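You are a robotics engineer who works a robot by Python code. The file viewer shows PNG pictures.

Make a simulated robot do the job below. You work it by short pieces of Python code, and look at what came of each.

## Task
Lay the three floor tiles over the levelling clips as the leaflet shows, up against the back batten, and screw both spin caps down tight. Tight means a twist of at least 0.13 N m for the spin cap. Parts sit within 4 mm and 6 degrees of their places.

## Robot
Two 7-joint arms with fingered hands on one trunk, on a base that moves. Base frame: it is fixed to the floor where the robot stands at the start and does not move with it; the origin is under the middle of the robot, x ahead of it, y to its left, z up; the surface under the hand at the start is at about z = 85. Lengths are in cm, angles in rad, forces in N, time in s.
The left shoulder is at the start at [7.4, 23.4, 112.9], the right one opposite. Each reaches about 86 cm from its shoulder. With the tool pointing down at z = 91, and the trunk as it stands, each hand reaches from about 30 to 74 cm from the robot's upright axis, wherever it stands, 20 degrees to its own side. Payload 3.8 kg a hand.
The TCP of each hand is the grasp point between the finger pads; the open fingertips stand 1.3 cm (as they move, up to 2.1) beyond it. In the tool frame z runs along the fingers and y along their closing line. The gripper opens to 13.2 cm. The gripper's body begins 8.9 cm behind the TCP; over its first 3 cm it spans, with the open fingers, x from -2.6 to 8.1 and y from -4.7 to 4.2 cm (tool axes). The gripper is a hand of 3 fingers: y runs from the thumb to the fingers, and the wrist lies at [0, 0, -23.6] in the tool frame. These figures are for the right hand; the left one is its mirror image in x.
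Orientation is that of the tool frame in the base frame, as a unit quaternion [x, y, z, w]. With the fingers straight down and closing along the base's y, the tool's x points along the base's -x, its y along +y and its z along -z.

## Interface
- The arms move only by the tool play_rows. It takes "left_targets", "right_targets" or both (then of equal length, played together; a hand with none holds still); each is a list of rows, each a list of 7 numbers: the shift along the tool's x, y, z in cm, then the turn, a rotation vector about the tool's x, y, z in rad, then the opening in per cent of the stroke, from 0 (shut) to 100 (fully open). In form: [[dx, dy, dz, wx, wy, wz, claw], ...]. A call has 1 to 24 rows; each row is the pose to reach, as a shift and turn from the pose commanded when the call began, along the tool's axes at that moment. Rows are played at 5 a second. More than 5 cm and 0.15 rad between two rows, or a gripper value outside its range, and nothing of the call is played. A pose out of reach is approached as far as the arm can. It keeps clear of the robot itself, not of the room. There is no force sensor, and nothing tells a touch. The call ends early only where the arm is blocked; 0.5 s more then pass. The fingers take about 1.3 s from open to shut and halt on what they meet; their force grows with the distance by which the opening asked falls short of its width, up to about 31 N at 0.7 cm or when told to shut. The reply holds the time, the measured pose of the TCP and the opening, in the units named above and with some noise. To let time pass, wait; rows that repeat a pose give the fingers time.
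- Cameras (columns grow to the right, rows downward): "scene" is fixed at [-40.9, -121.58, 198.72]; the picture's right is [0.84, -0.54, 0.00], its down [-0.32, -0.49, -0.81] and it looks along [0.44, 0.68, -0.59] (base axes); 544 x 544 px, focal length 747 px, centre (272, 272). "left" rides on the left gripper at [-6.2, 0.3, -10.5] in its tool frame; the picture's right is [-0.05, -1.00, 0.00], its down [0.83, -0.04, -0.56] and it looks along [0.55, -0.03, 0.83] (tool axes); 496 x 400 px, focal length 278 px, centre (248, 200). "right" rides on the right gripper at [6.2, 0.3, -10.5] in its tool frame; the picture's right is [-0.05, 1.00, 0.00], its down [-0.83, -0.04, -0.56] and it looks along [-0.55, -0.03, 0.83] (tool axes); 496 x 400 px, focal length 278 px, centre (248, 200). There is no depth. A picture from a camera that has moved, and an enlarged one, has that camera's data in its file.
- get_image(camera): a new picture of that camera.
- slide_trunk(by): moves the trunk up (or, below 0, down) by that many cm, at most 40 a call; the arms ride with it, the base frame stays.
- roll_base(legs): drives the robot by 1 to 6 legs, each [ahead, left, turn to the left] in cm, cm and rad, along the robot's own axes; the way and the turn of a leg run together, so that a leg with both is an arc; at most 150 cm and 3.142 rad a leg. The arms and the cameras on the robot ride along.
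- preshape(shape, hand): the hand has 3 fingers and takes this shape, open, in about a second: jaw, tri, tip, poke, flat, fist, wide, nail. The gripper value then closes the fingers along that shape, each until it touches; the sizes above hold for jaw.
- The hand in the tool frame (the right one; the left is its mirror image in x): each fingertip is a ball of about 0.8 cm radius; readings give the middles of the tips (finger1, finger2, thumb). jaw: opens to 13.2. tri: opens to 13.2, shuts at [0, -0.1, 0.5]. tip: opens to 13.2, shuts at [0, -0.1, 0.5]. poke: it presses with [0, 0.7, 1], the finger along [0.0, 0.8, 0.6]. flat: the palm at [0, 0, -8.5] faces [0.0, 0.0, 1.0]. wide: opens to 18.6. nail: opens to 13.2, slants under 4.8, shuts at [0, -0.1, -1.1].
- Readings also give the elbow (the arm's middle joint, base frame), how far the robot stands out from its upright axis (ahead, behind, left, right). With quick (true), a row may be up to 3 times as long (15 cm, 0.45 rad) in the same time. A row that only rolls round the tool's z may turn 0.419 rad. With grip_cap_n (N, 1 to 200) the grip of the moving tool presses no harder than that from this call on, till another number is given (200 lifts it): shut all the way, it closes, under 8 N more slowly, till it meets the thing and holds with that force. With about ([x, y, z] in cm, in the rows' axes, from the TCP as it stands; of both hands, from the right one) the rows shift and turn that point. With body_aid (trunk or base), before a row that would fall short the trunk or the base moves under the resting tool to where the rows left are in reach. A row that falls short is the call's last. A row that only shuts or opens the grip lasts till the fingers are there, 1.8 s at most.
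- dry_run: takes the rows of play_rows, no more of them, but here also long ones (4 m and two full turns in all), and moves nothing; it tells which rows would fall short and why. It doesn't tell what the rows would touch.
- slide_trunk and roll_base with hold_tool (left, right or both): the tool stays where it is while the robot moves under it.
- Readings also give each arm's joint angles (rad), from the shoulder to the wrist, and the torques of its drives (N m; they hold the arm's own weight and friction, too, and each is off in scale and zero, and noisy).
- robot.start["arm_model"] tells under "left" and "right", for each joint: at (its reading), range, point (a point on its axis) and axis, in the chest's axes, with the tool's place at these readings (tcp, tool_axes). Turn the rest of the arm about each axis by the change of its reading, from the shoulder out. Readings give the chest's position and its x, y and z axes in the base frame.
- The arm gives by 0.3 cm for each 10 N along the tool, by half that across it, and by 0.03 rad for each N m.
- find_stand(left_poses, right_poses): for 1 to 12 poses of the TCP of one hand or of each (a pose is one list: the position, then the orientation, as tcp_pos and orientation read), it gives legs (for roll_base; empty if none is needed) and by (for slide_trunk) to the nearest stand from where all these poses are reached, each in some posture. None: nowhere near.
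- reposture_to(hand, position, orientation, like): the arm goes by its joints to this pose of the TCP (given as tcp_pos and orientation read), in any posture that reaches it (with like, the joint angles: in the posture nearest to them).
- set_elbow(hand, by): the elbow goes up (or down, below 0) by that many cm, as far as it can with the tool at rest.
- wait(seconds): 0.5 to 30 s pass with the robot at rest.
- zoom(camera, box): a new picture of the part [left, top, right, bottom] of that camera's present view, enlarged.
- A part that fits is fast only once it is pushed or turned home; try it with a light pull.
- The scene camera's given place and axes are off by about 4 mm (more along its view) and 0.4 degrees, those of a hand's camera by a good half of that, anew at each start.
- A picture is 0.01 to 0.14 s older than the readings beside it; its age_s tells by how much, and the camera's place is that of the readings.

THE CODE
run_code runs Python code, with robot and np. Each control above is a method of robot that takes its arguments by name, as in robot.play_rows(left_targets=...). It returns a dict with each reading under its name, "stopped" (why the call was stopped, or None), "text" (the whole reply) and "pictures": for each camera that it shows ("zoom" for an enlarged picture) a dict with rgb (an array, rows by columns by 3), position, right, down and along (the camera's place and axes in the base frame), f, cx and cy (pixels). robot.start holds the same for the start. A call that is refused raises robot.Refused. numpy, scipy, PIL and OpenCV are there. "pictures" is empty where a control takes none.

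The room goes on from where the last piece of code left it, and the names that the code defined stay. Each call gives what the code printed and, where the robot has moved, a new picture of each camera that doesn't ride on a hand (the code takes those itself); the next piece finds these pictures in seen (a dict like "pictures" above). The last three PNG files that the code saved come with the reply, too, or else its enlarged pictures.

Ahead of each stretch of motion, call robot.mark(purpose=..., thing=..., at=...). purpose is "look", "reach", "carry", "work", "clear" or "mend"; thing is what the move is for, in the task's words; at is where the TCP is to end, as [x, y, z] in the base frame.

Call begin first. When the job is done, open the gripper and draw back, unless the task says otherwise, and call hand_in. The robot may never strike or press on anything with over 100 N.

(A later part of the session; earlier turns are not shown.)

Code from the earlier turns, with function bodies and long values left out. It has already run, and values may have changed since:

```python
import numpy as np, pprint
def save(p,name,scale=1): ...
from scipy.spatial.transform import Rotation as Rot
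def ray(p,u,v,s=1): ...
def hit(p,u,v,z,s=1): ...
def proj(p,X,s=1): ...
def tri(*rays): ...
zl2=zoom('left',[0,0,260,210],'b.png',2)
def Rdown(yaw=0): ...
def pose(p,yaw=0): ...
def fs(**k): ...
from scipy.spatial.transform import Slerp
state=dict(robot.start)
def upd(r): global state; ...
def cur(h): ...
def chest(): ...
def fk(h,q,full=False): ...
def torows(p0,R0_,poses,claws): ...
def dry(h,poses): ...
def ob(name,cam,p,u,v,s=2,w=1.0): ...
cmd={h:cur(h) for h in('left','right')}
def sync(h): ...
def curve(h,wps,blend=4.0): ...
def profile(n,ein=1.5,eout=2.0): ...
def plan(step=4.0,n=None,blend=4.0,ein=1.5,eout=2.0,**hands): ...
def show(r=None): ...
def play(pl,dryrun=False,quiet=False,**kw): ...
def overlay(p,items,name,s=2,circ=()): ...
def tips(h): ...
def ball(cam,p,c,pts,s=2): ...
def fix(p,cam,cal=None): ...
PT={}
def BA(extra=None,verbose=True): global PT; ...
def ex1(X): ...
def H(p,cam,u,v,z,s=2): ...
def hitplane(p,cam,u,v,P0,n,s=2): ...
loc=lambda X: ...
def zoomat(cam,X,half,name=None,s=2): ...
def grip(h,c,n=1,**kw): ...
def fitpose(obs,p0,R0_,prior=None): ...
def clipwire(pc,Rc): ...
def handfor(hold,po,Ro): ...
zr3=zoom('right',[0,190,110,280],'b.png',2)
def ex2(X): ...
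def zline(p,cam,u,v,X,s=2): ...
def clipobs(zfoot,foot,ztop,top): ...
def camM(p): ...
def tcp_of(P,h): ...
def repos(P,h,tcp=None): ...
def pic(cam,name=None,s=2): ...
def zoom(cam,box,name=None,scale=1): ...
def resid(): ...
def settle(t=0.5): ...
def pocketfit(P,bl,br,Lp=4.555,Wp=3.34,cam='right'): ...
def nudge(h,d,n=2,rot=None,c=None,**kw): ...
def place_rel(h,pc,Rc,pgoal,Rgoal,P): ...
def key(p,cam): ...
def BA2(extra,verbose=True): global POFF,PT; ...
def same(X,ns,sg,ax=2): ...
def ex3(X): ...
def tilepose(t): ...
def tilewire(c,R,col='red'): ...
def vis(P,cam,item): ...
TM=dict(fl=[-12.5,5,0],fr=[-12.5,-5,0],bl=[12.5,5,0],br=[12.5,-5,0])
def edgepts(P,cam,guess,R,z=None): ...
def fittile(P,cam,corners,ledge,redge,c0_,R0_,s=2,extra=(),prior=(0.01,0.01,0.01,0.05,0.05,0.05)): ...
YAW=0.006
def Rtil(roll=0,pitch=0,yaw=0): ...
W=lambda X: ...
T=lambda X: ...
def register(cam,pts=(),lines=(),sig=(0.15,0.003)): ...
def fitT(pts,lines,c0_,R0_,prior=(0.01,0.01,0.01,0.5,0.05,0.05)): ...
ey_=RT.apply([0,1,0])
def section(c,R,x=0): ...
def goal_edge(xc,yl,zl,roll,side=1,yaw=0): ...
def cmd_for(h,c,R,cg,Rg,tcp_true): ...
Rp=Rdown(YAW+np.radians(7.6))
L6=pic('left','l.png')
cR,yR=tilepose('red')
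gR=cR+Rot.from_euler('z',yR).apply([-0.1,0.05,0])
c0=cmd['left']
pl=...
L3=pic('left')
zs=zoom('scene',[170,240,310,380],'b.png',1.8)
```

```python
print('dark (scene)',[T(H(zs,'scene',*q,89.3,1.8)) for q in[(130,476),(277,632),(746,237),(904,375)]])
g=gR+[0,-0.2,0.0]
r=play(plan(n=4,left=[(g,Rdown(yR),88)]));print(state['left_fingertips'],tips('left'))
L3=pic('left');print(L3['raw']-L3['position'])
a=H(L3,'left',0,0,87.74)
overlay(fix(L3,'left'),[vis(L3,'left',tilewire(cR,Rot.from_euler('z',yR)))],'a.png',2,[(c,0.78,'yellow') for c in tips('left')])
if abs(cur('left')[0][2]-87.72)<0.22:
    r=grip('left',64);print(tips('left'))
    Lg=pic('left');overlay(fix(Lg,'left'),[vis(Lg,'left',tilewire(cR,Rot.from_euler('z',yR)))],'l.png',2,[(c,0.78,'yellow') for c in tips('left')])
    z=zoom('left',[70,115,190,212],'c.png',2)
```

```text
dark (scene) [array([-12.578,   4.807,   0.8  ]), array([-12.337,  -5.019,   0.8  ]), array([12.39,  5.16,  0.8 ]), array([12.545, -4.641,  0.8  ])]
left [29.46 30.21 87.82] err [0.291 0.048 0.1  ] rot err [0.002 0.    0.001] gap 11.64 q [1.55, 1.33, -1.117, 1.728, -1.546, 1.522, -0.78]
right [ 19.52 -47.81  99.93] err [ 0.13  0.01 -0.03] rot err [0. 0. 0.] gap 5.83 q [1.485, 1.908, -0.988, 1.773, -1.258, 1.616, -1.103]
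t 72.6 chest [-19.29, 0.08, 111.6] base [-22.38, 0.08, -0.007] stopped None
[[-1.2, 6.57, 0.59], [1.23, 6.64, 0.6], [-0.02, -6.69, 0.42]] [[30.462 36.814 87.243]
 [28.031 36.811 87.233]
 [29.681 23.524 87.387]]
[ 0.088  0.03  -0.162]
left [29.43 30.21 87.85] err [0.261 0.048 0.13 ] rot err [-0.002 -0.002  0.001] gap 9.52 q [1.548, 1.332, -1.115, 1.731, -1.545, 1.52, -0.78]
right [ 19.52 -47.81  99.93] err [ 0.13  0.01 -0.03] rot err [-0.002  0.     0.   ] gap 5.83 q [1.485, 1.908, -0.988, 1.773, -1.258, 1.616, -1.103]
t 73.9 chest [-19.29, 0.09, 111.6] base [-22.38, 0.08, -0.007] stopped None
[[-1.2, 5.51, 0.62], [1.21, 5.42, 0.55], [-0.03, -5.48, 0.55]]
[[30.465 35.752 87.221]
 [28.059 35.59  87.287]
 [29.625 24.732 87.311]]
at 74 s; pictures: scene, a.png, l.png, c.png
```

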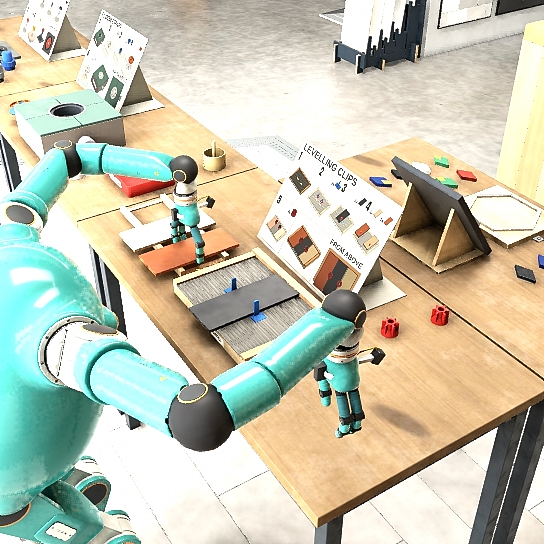

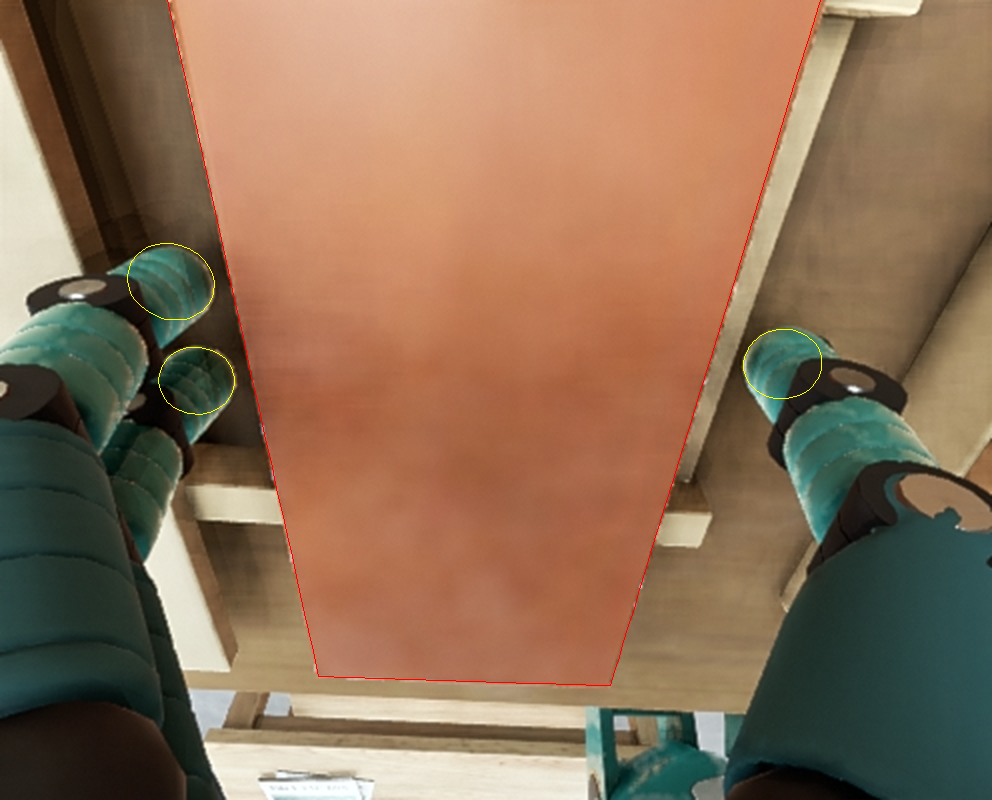

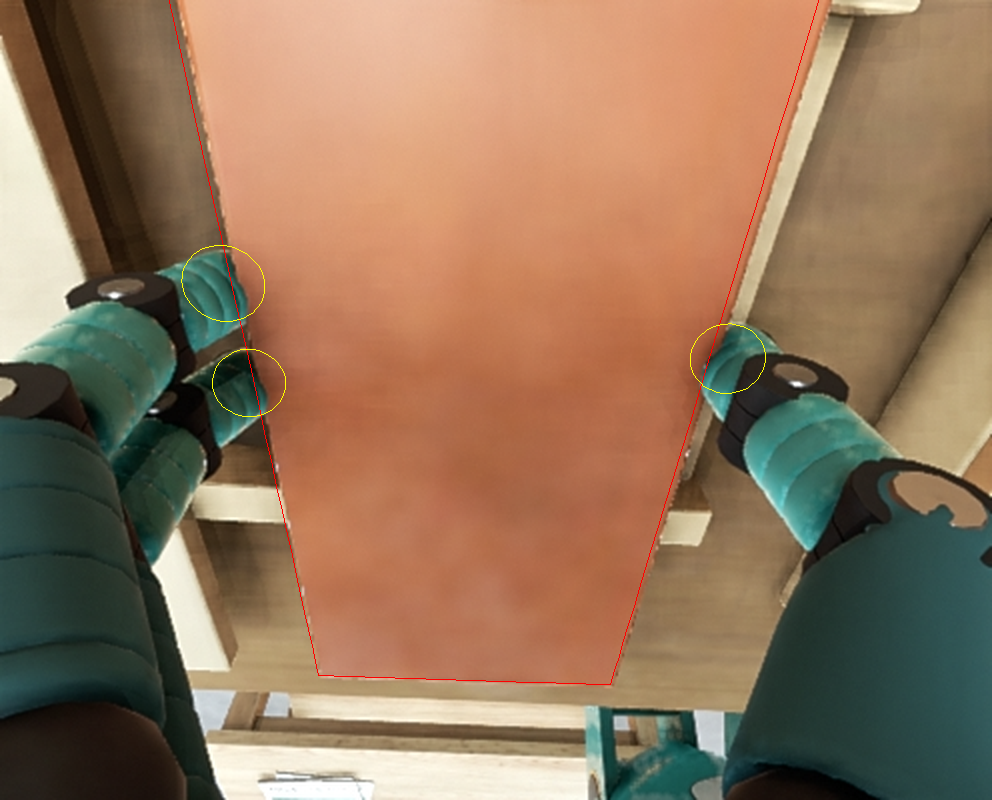

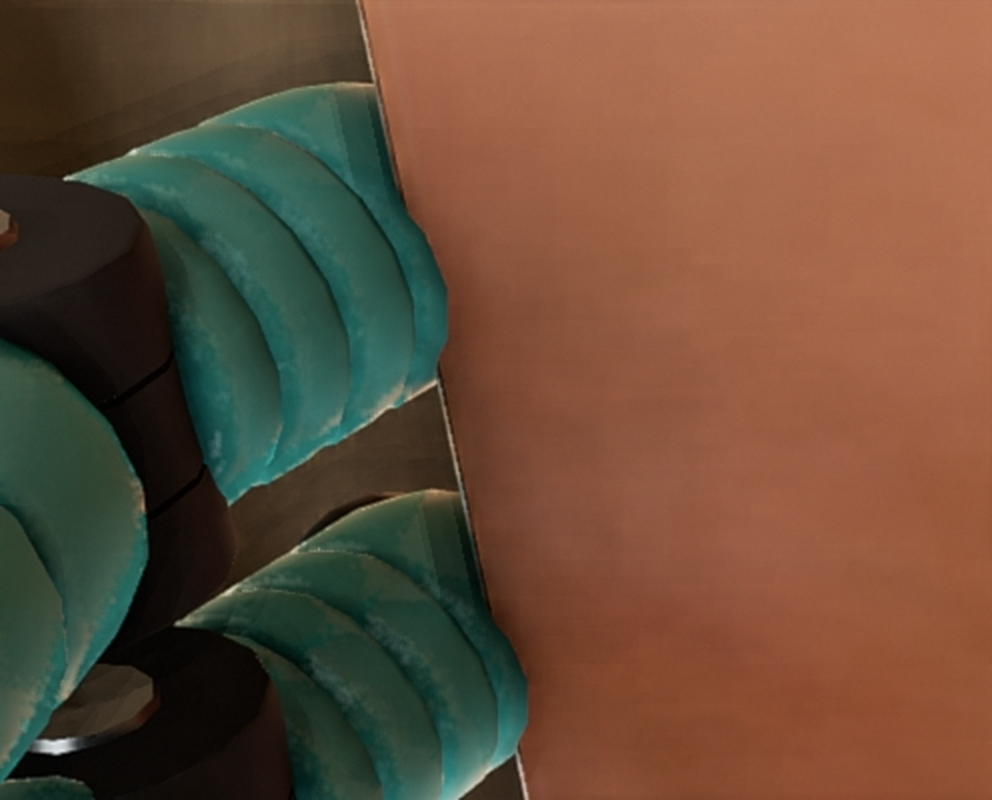

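```python
Qn=lambda P:fix(P,'left')
ct,Rtile=fitT([(Qn(Lg),TM['fl'],319,675,2),(Qn(Lg),TM['fr'],614,683,2)],[(Qn(Lg),5,-0.07,177,0,2),(Qn(Lg),5,-0.07,228,240,2),(Qn(Lg),-5,-0.07,830,0,2),(Qn(Lg),-5,-0.07,737,305,2)],cR,Rot.from_euler('z',yR),prior=(0.01,0.01,0.01,1,1,0.05))
holdT=(Lg['R'].inv().apply(ct-Lg['tcp']),Lg['R'].inv()*Rtile);print(holdT[0])
pt,Rt=handfor(holdT,W([-0.7,13.85,2.5]),Rtil(0));print(pt)
robot.mark(purpose='carry',thing='red floor tile',at=[float(x) for x in pt+[0.7,0,-1.1]])
c0=cmd['left']
pl=plan(step=2.6,ein=2.5,eout=2.5,blend=2.5,left=[(c0[0]+[0,0,5.0],c0[1],64),(pt+[0,1,1.8],Rt,64),(pt,Rt,64)])
r=play(pl);print(state['left_fingertips'],state['left_joint torques'])
L4=pic('left','l.png');zs=zoom('scene',[160,215,300,355],'b.png',1.8);z2=zoom('left',[150,290,330,400],'a.png',2)
```

```text
tile rms 0.020 centre(tray) [ 0.289 28.771 -0.624] yaw,pitch,roll [ 0.986 -0.154  0.406]
[-0.106 -0.041 -0.025]
[28.531 15.285 90.974]
left [28.77 15.17 90.88] err [ 0.239 -0.115 -0.094] rot err [-0.001  0.002  0.001] gap 9.32 q [1.714, 1.019, -1.129, 1.738, -1.553, 1.635, -0.461]
right [ 19.55 -47.81  99.93] err [ 0.16  0.01 -0.03] rot err [-0.002  0.     0.   ] gap 5.83 q [1.48, 1.902, -0.991, 1.773, -1.26, 1.611, -1.103]
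t 76.6 chest [-19.56, 0.01, 111.71] base [-22.38, 0.08, -0.007] stopped None
[[-1.2, 5.51, 0.62], [1.21, 5.42, 0.55], [0.01, -5.63, 0.48]] [23.64, 7.33, 5.93, -1.31, -0.12, -0.05, 0.14]
at 77 s; pictures: scene, l.png, b.png, a.png
```

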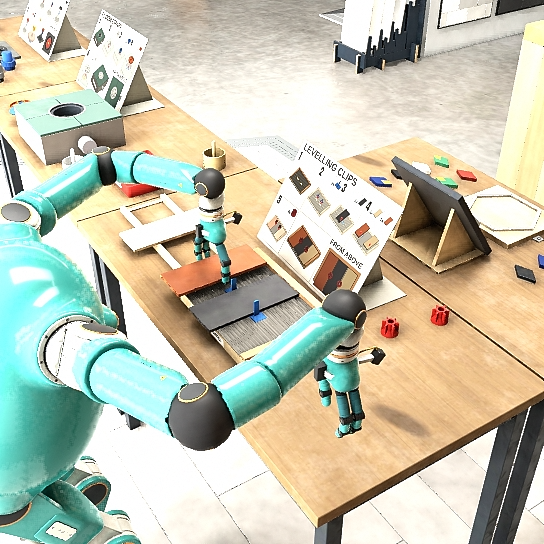

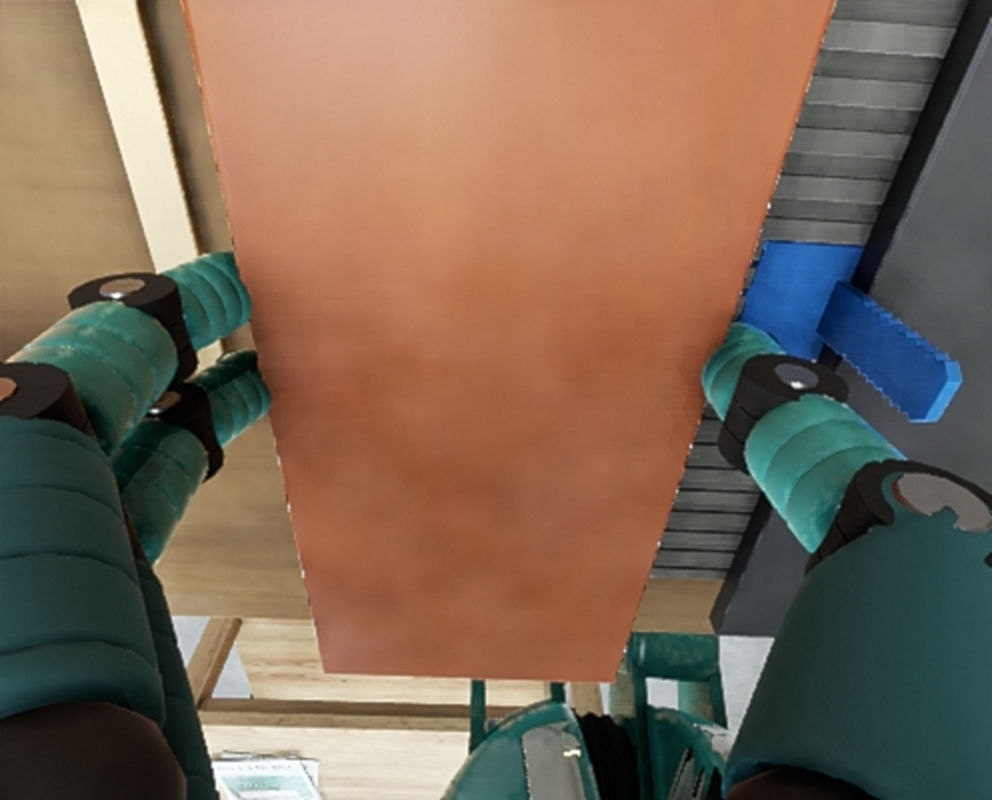

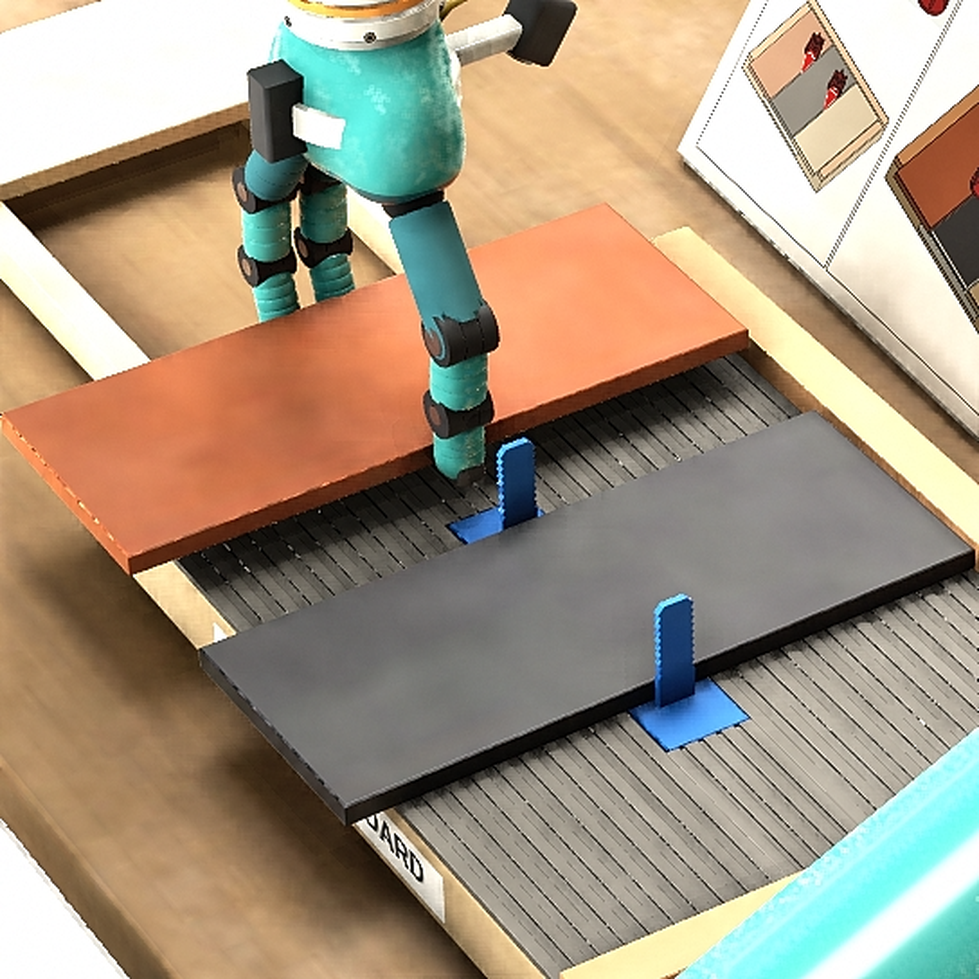

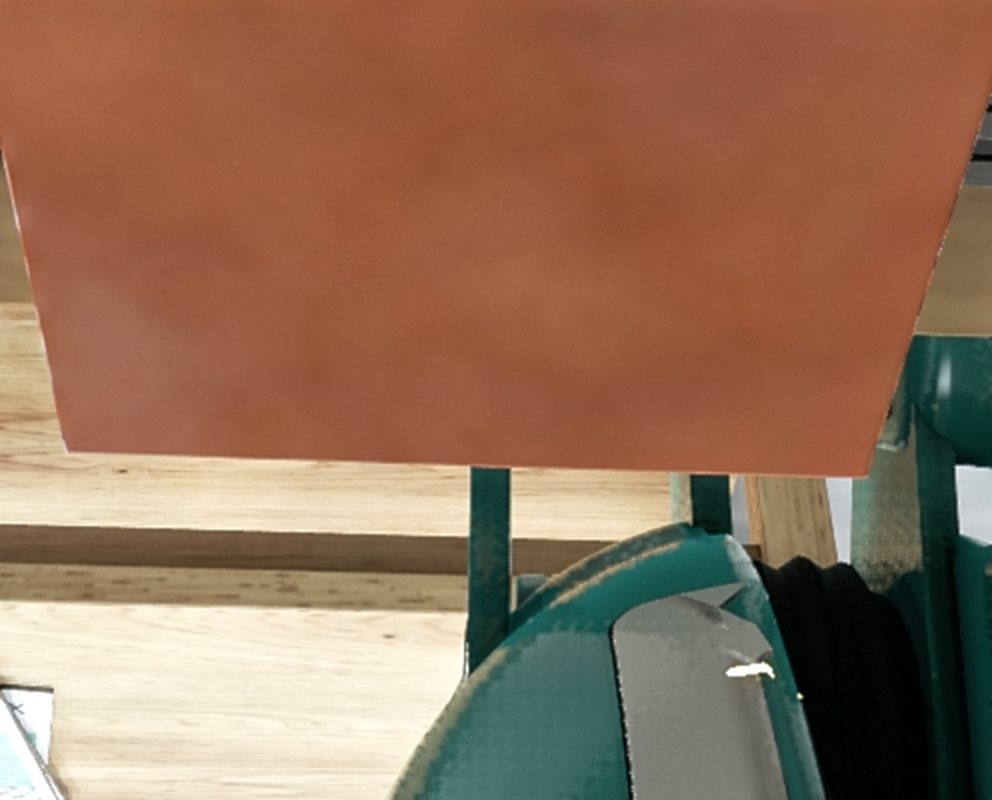

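```python
Q,xr=register('left',[(L4,PT['p1_bl'],766,239),(L4,W([0.06,5.17,4.23]),944,392)],[(L4,W([-10.45,0,0]),ey_,690,577)])
S=fix(zs,'scene')
ct,Rtile=fitT([(Q(z2),TM['fl'],66,451,2),(Q(z2),TM['fr'],867,478,2)],[(Q(L4),5,-0.07,180,0,2),(Q(L4),5,-0.07,232,245,2),(Q(L4),-5,-0.07,838,0,2),(Q(L4),-5,-0.07,737,305,2)],W([-0.7,13.8,2.5]),Rtil(0),prior=(0.01,0.01,0.01,0.5,0.05,0.05))
print([ (proj(S,ct+Rtile.apply(TM[k]),1.8)) for k in('fl','fr','bl','br')],'seen (0,415) (131,557) (605,202) (748,330)')
ct2,Rt2=fitT([(Q(z2),TM['fl'],66,451,2),(Q(z2),TM['fr'],867,478,2)]+[(S,TM[k],*q,1.8) for k,q in dict(fl=(0,415),fr=(131,557),bl=(605,202),br=(748,330)).items()],[(Q(L4),5,-0.07,180,0,2),(Q(L4),5,-0.07,232,245,2),(Q(L4),-5,-0.07,838,0,2),(Q(L4),-5,-0.07,737,305,2)],W([-0.7,13.8,2.5]),Rtil(0),prior=(0.01,0.01,0.01,0.05,0.05,0.05))
print(section(ct2,Rt2));print('tips',np.array([T(x+xr[:3]) for x in tips('left')]))
```

```text
register [-0.09   0.199  0.359] [-0.015 -0.642 -0.154] res [-0.017 -0.043  0.011  0.07   0.037]
tile rms 0.006 centre(tray) [-0.687 13.893  2.665] yaw,pitch,roll [-0.018 -1.09  -0.327]
[array([ -3.075, 412.48 ]), array([125.131, 555.826]), array([603.296, 191.041]), array([746.378, 318.172])] seen (0,415) (131,557) (605,202) (748,330)
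tile rms 0.042 centre(tray) [-0.658 13.879  2.604] yaw,pitch,roll [-0.064 -0.732 -0.237]
[[18.878  2.592]
 [18.875  1.792]
 [ 8.878  2.633]
 [ 8.875  1.833]]
tips [[ 0.509 19.486  2.083]
 [-1.9   19.382  2.159]
 [-0.633  8.34   2.292]]
at 77 s; pictures: none, as the robot has not moved
```

```python
z1=zoom('left',[365,110,496,216],None,2)
q=fix(z1,'left');overlay(q,[(np.array([PT[k] for k in('p1_bl','p1_br','p1_fr','p1_fl','p1_bl')]),'lime'),(np.array([W([x,5.16,z]) for x,z in[(-0.65,0),(-0.65,3.98),(-0.4,4.23),(0.5,4.23),(0.75,3.98),(0.75,0)]]),'yellow')],'a.png')
print(z1['raw']-z1['position'])
ct,Rtile=fitT([(Qn(z2),TM['fl'],66,451,2),(Qn(z2),TM['fr'],867,478,2)],[(Qn(L4),5,-0.07,180,0,2),(Qn(L4),5,-0.07,232,245,2),(Qn(L4),-5,-0.07,838,0,2),(Qn(L4),-5,-0.07,737,305,2)],W([-0.7,13.8,2.5]),Rtil(0))
print([ (proj(S,ct+Rtile.apply(TM[k]),1.8)) for k in('fl','fr','bl','br')],'seen (0,415) (131,557) (605,202) (748,330)')
zs2=zoom('scene',[215,268,275,328],'b.png',1.8)
```

```text
[ 0.139  0.246 -0.118]
tile rms 0.006 centre(tray) [-0.715 13.681  2.375] yaw,pitch,roll [ 0.136 -0.448 -0.307]
[array([ -0.775, 419.702]), array([128.325, 563.223]), array([605.093, 203.157]), array([748.799, 330.498])] seen (0,415) (131,557) (605,202) (748,330)
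at 77 s; pictures: a.png, b.png
```

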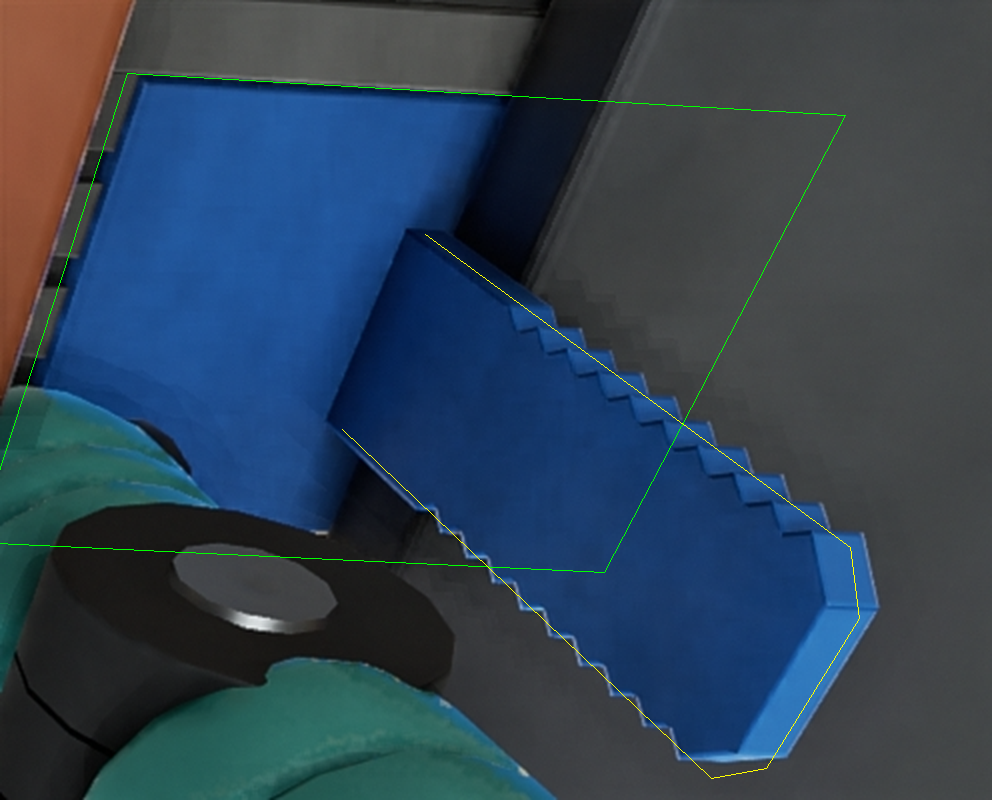

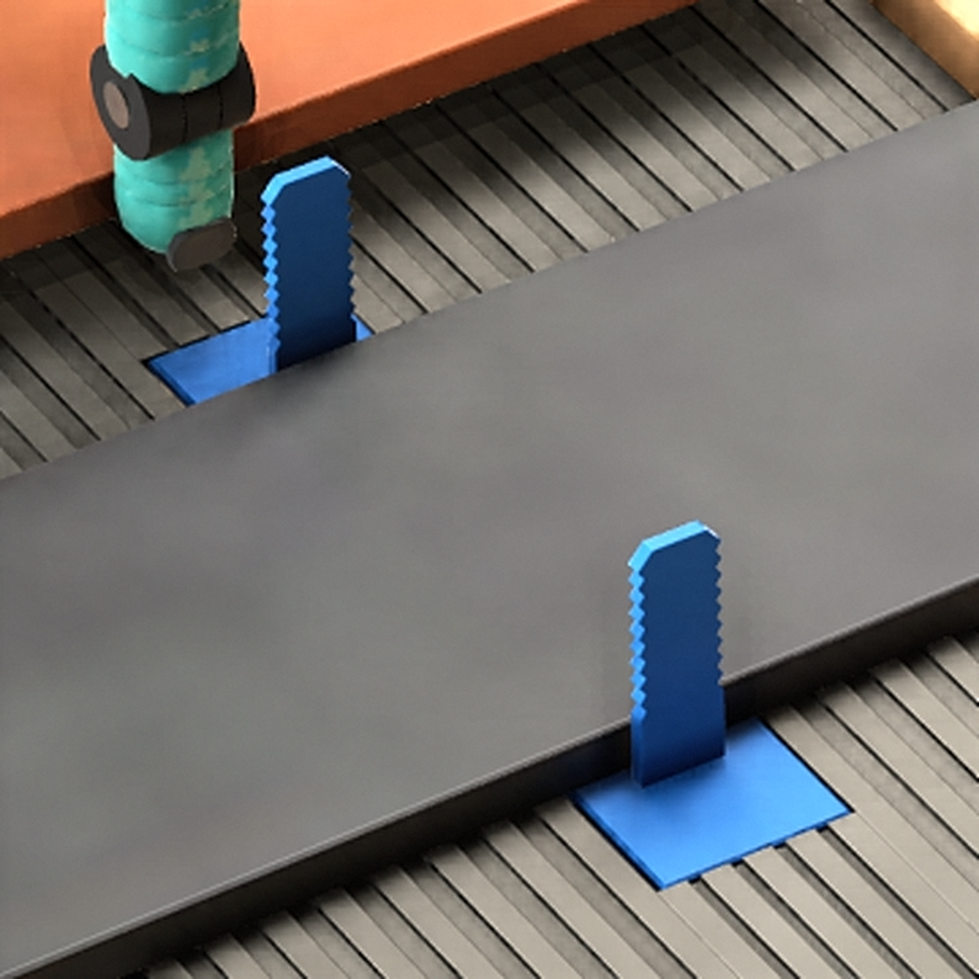

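```python
ct=W([-0.7,13.73,2.43]);tcp_true=L4['tcp']+np.array([0,0.05,0.05])
Rg=Rtil(np.radians(1.2))
ws=[cmd_for('left',ct,Rtile,W(c),Rg,tcp_true)+(64,) for c in[(-0.6,13.75,1.7),(-0.25,13.75,1.45),(0.03,13.75,1.36)]]
r=play(plan(n=6,blend=0.3,left=ws));print(state['left_fingertips'],state['left_joint torques']);print(np.array([T(x) for x in tips('left')]))
L4=pic('left','l.png');zs=zoom('scene',[160,215,300,355],'b.png',1.8);zs2=zoom('scene',[235,235,295,295],'c.png',1.8)
```

```text
left [29.32 15.27 90.02] err [ 0.059 -0.039  0.114] rot err [-0.003  0.002  0.001] gap 9.28 q [1.712, 0.991, -1.15, 1.698, -1.576, 1.641, -0.475]
right [ 19.53 -47.82  99.93] err [ 0.14  0.   -0.03] rot err [-0.002  0.     0.   ] gap 5.83 q [1.48, 1.902, -0.991, 1.773, -1.26, 1.611, -1.103]
t 78.1 chest [-19.59, 0.01, 111.72] base [-22.38, 0.08, -0.007] stopped None
[[-1.27, 5.38, 0.67], [1.21, 5.42, 0.55], [0.01, -5.63, 0.48]] [24.19, 6.09, 5.76, -1.83, -0.34, 0.07, 0.07]
[[ 1.225 19.267  0.935]
 [-1.253 19.294  1.08 ]
 [-0.01   8.25   0.939]]
at 78 s; pictures: scene, l.png, b.png, c.png
```

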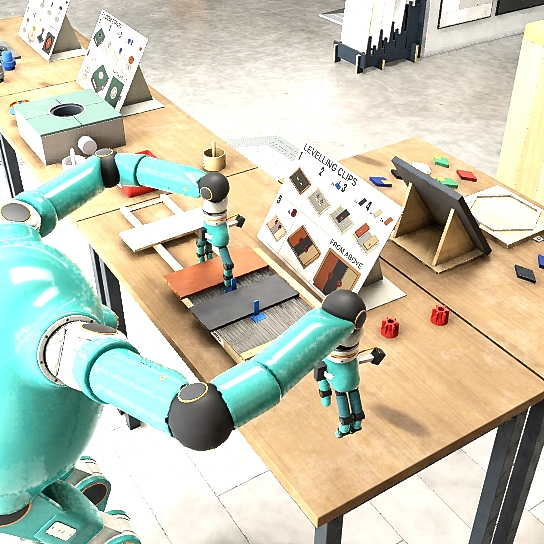

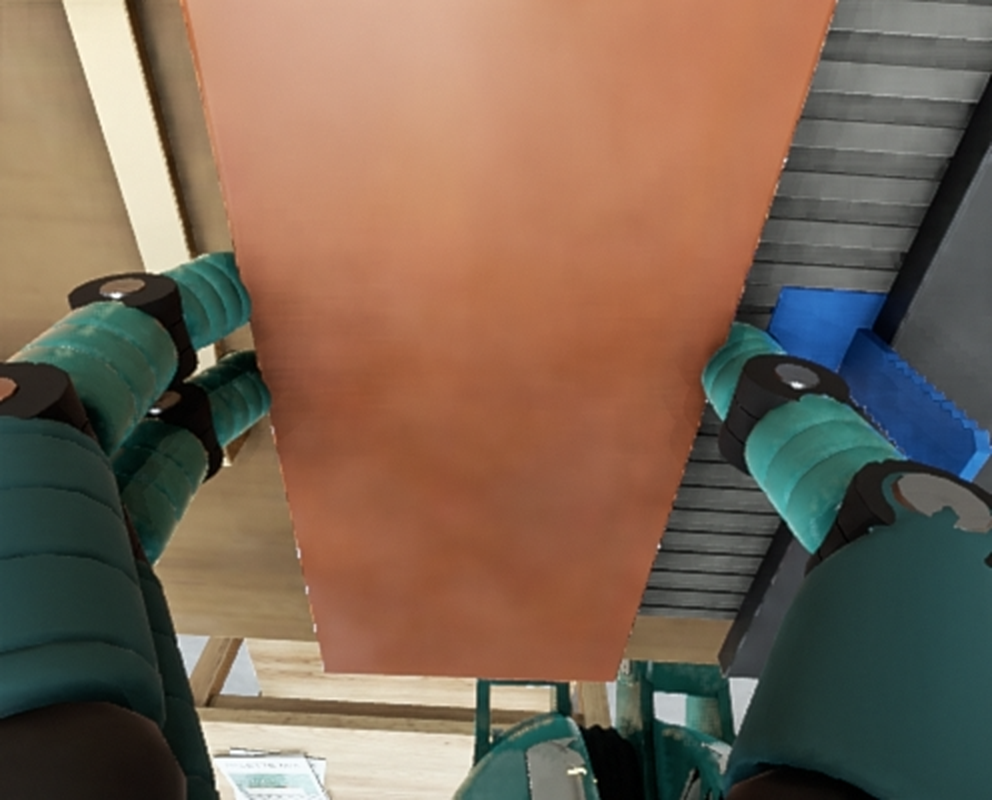

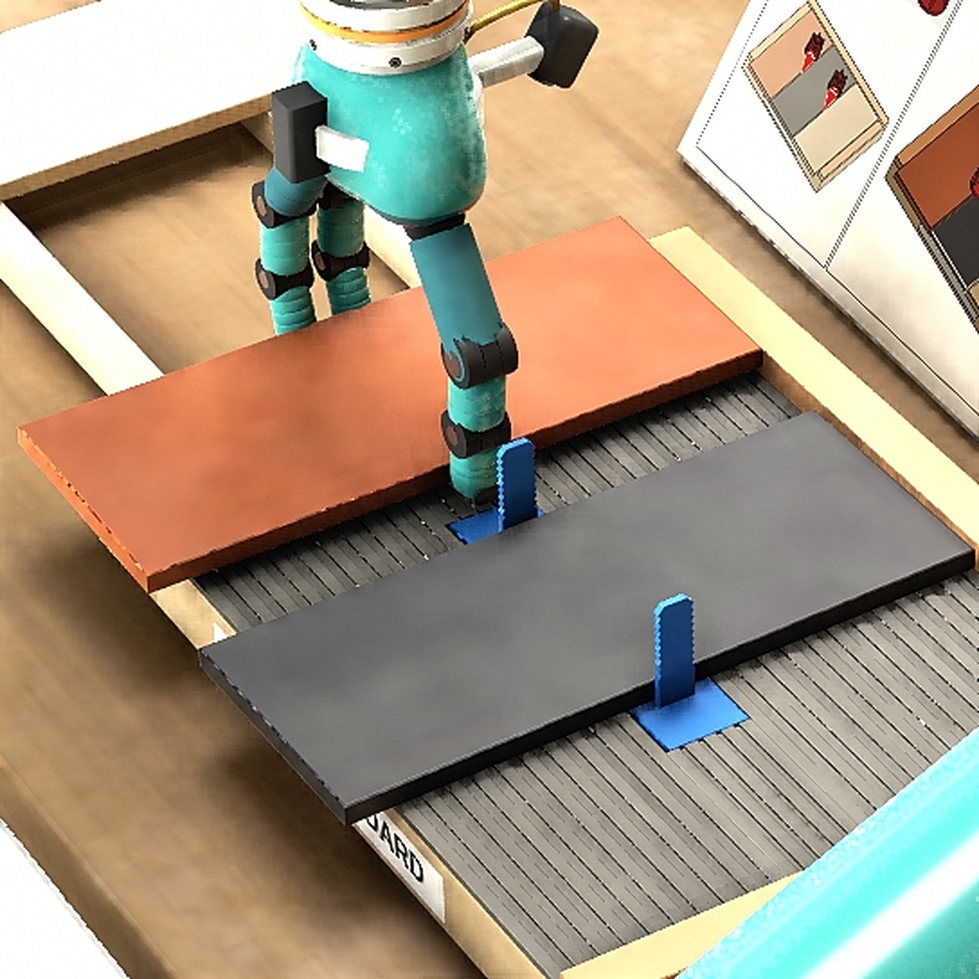

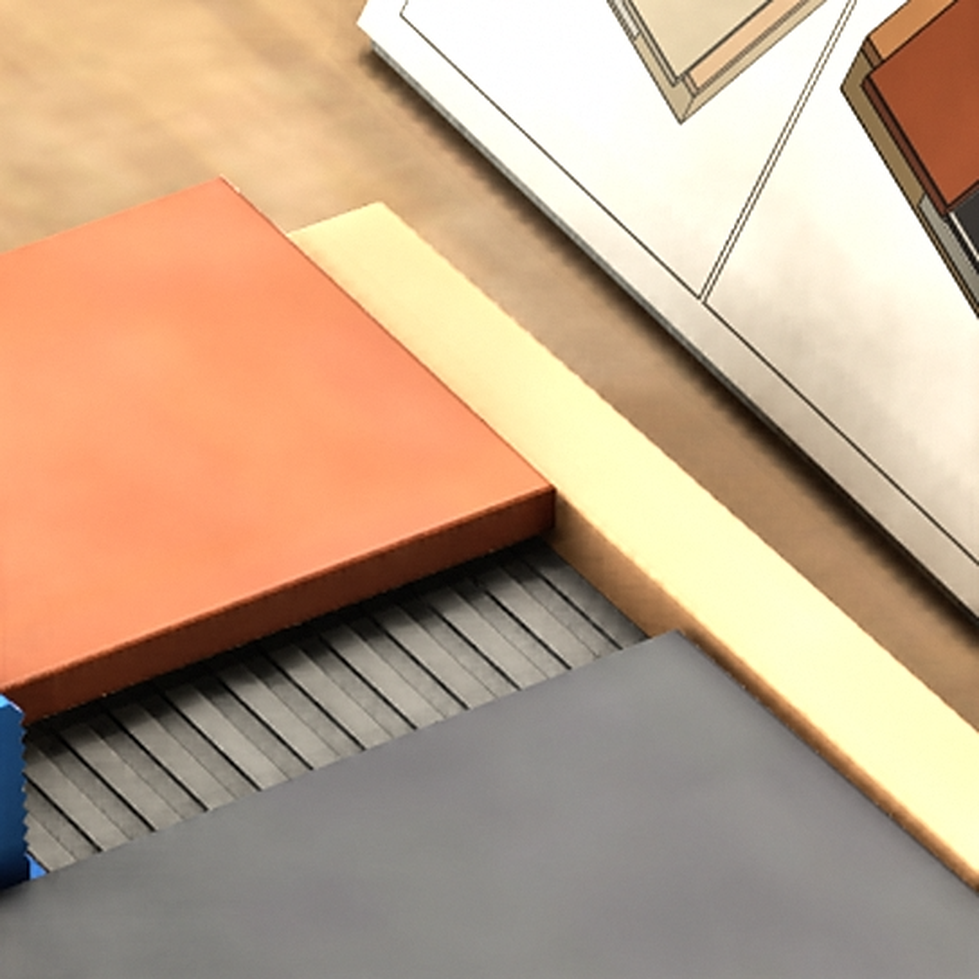

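```python
c0=cmd['left']
r=play({'left':[(c0[0]+[0,0,-0.06],c0[1],74),(c0[0]+[0,0,-0.06],c0[1],83)]});print(state['left_fingertips'],state['left_joint torques']);print(np.array([T(x) for x in tips('left')]))
L4=pic('left','l.png');zs=zoom('scene',[160,215,300,355],'b.png',1.8);zs2=zoom('scene',[235,235,295,295],'c.png',1.8);z2=zoom('left',[150,290,330,400])
```

```text
left [29.58 15.17 89.81] err [ 0.319 -0.139 -0.036] rot err [-0.003  0.002  0.001] gap 10.84 q [1.71, 0.991, -1.15, 1.698, -1.578, 1.639, -0.476]
right [ 19.52 -47.82  99.92] err [ 0.13  0.   -0.04] rot err [0. 0. 0.] gap 5.83 q [1.48, 1.902, -0.991, 1.773, -1.26, 1.611, -1.103]
t 79.5 chest [-19.59, -0.0, 111.72] base [-22.38, 0.08, -0.007] stopped None
[[-1.19, 6.3, 0.46], [1.17, 6.3, 0.41], [0.0, -6.4, 0.47]] [21.41, 6.43, 4.6, -1.33, -0.11, 0.1, 0.06]
[[ 1.403 20.081  0.952]
 [-0.956 20.07   1.025]
 [ 0.263  7.378  0.725]]
at 80 s; pictures: scene, l.png, b.png, c.png
```

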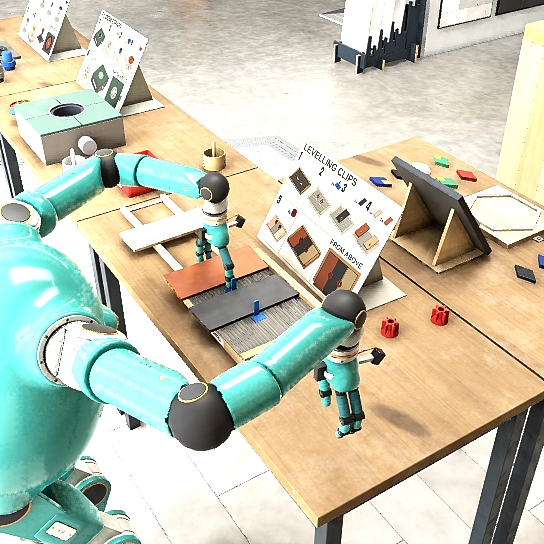

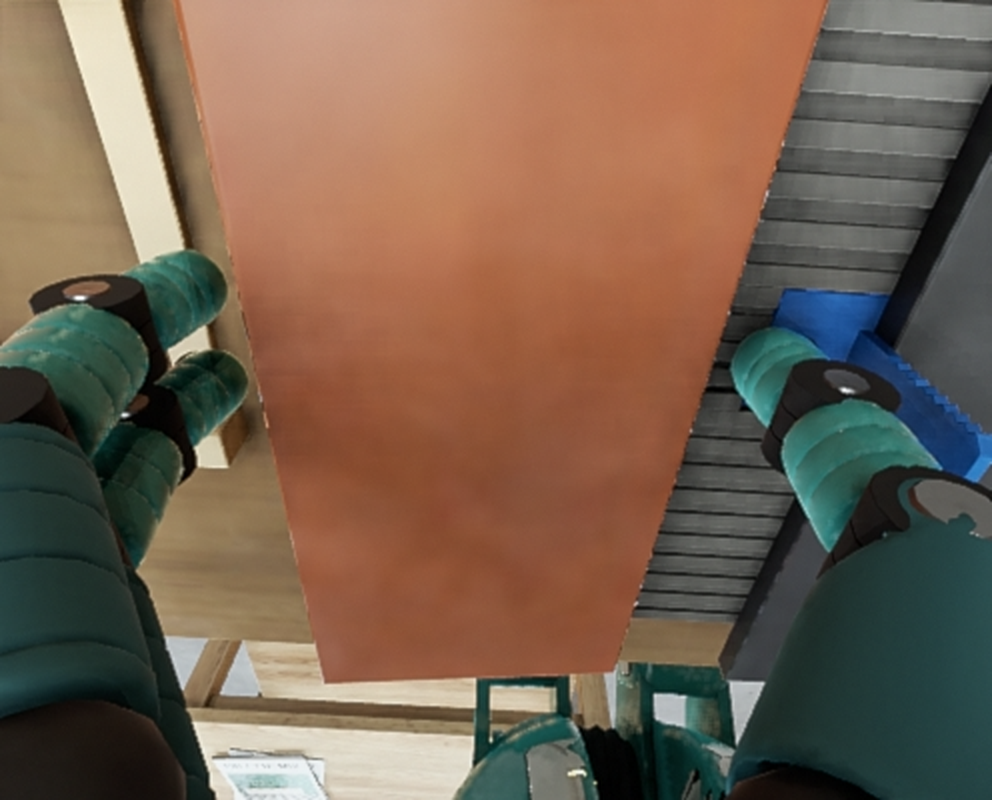

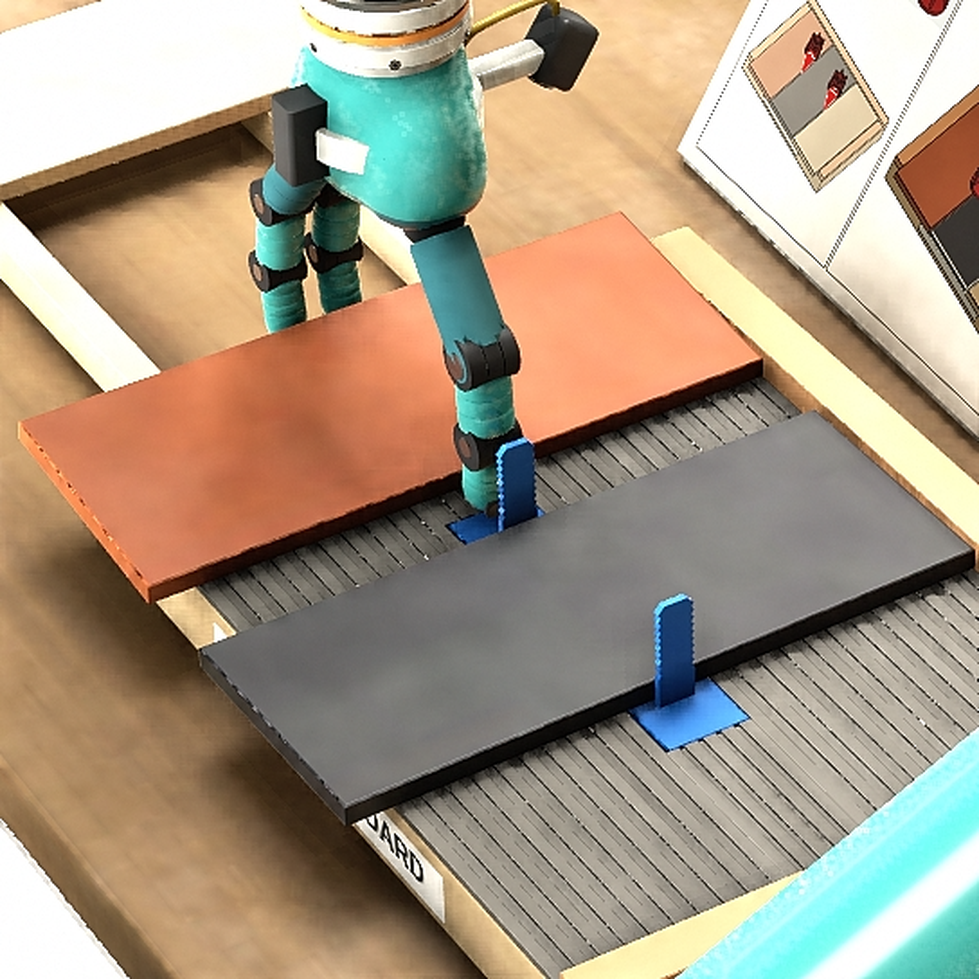

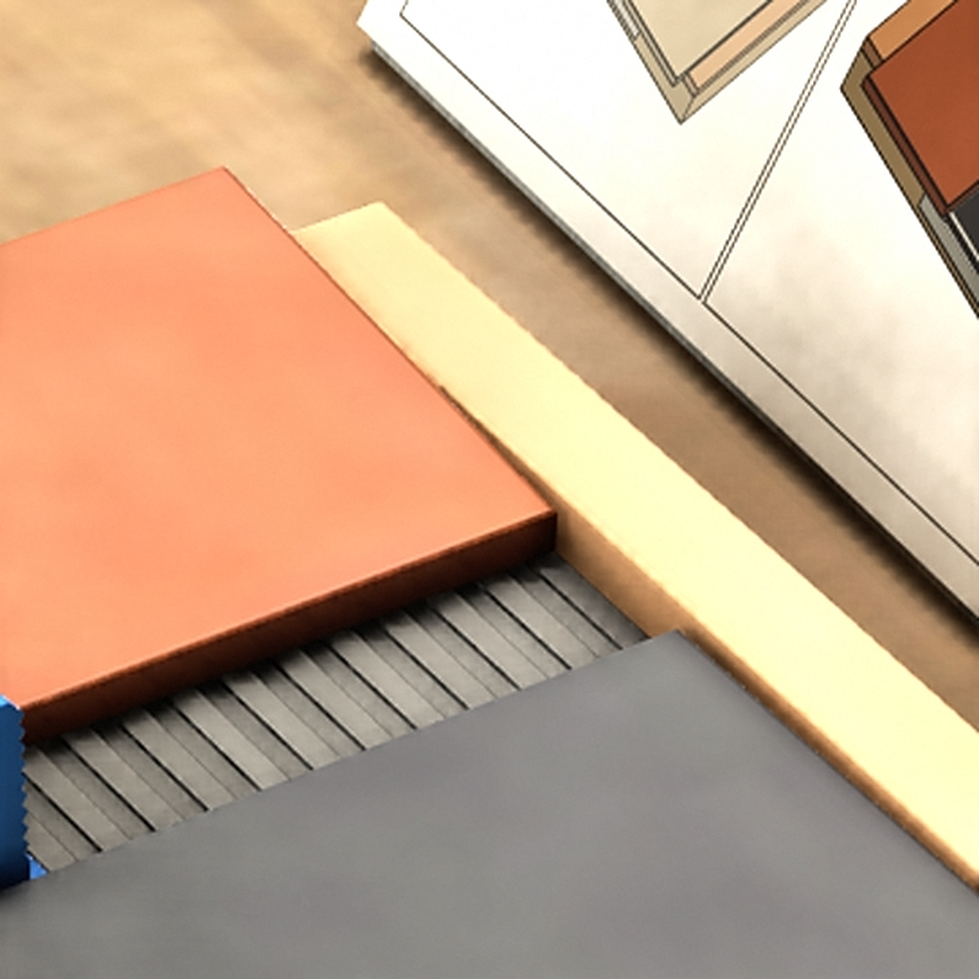

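```python
def tipgoal(h,Xtray,R,tip):
    return W(Xtray)-R.apply(tip)
Rr=Rot.from_euler('z',YAW)*Rot.from_euler('x',np.radians(-8))*Rdown(0)
f83=[0,6.3,0.45];f48=[0,3.97,0.52]
robot.mark(purpose='work',thing='red floor tile',at=[float(x) for x in tipgoal('left',[0,15.9,1.52],Rr,f48)])
c0=cmd['left'];sl=Slerp([0,1],Rot.concatenate([c0[1],Rr]))
rows=[(tipgoal('left',[-0.1,20.25,1.4],sl([0.4])[0],f83),sl([0.4])[0],83),(tipgoal('left',[-0.1,20.5,1.7],sl([0.9])[0],f83),sl([0.9])[0],83),
      (tipgoal('left',[-0.1,20.7,1.6],Rr,[0,5.3,0.5]),Rr,70),(tipgoal('left',[-0.1,20.6,1.55],Rr,[0,4.4,0.5]),Rr,56),(tipgoal('left',[-0.1,20.3,1.52],Rr,f48),Rr,48),(tipgoal('left',[-0.1,20.0,1.52],Rr,f48),Rr,48)]
r=play({'left':rows});print(state['left_fingertips'],state['left_joint torques']);print(np.array([T(x) for x in tips('left')]))
L4=pic('left','l.png');zs=zoom('scene',[160,215,300,355],'b.png',1.8)
```

```text
left [29.48 17.45 91.16] err [ 0.257 -0.09   0.073] rot err [ 0.002  0.004 -0.   ] gap 6.02 q [1.63, 1.121, -1.056, 1.735, -1.491, 1.543, -0.585]
right [ 19.52 -47.82  99.93] err [ 0.13  0.   -0.03] rot err [-0.002  0.     0.   ] gap 5.83 q [1.48, 1.902, -0.991, 1.773, -1.26, 1.611, -1.103]
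t 81.2 chest [-19.59, -0.0, 111.72] base [-22.38, 0.08, -0.007] stopped None
[[-1.2, 3.53, 0.47], [1.21, 3.51, 0.49], [0.06, -4.1, 0.43]] [20.55, 6.74, 4.84, -1.1, 0.22, -0.43, 0.09]
[[ 1.353 19.481  1.703]
 [-1.057 19.459  1.697]
 [ 0.096 11.929  2.799]]
at 81 s; pictures: scene, l.png, b.png
```

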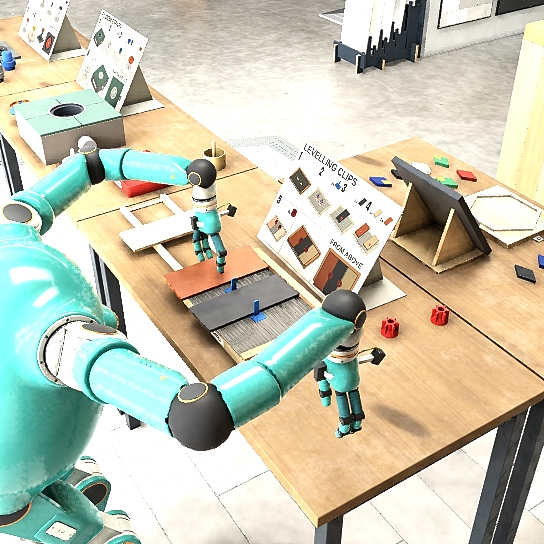

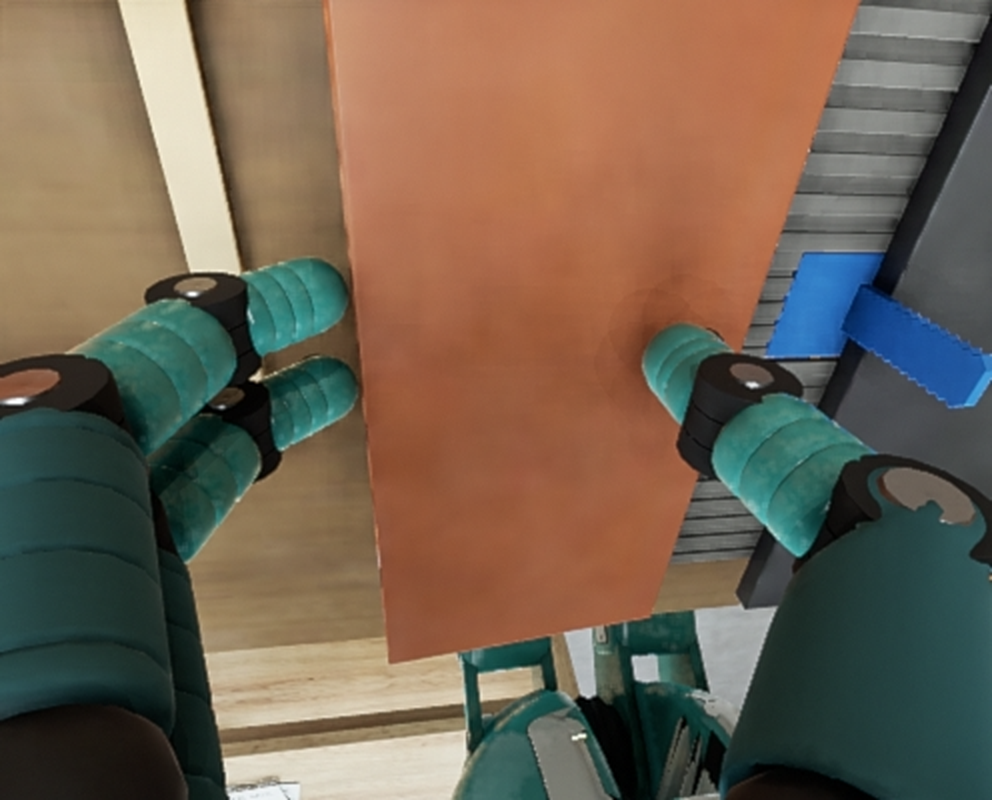

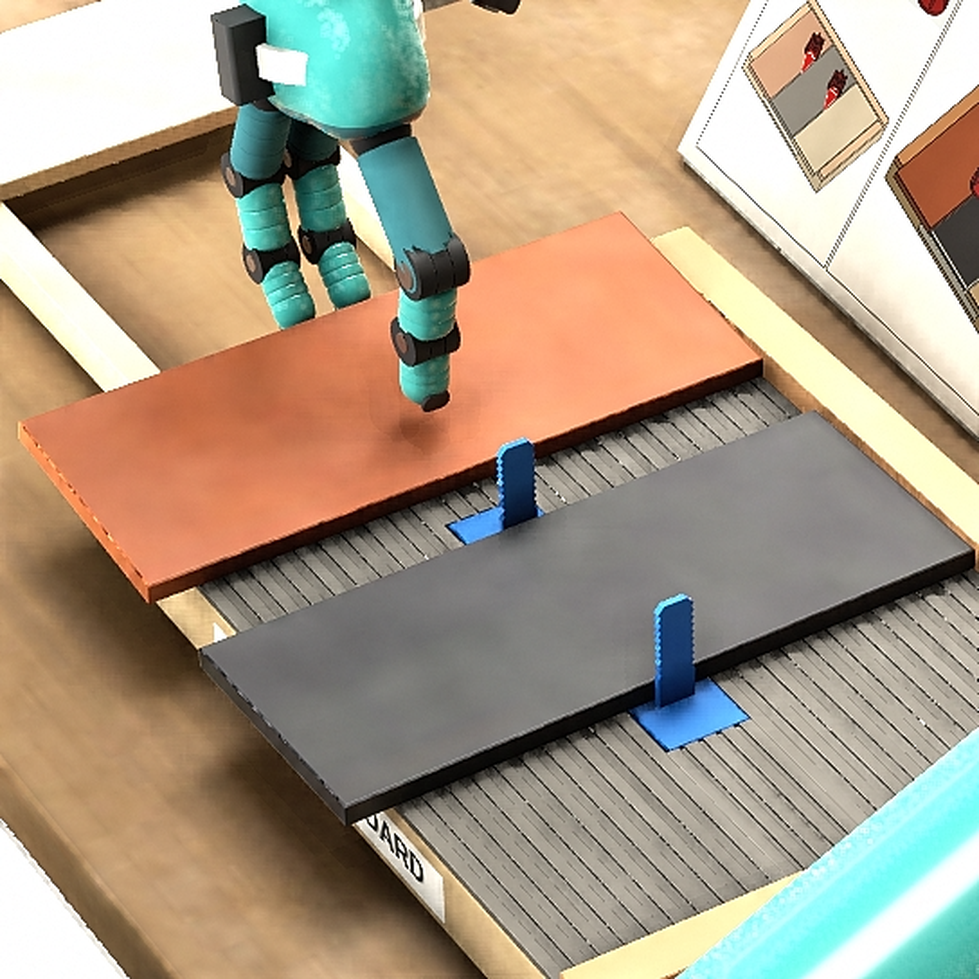

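```python
r=play(plan(n=7,left=[(tipgoal('left',[-0.1,16.55,1.45],Rr,f48),Rr,48)]));print(state['left_fingertips'],state['left_joint torques']);print(np.array([T(x) for x in tips('left')]))
L4=pic('left','l.png');zs=zoom('scene',[160,215,300,355],'b.png',1.8);zs2=zoom('scene',[235,235,295,295],'c.png',1.8)
```

```text
left [29.39 14.03 91.01] err [ 0.146 -0.06  -0.007] rot err [-0.     0.004 -0.   ] gap 6.21 q [1.66, 1.04, -1.068, 1.723, -1.513, 1.548, -0.517]
right [ 19.52 -47.8   99.94] err [ 0.13  0.02 -0.02] rot err [-0.002  0.     0.   ] gap 5.83 q [1.48, 1.902, -0.991, 1.773, -1.26, 1.611, -1.103]
t 83.1 chest [-19.59, 0.03, 111.72] base [-22.38, 0.08, -0.007] stopped None
[[-1.28, 3.88, 0.43], [1.15, 3.79, 0.53], [0.06, -4.1, 0.43]] [21.15, 6.19, 5.08, -0.89, 0.27, -0.64, 0.02]
[[ 1.323 16.412  1.537]
 [-1.108 16.309  1.461]
 [-0.015  8.51   2.657]]
at 83 s; pictures: scene, l.png, b.png, c.png
```

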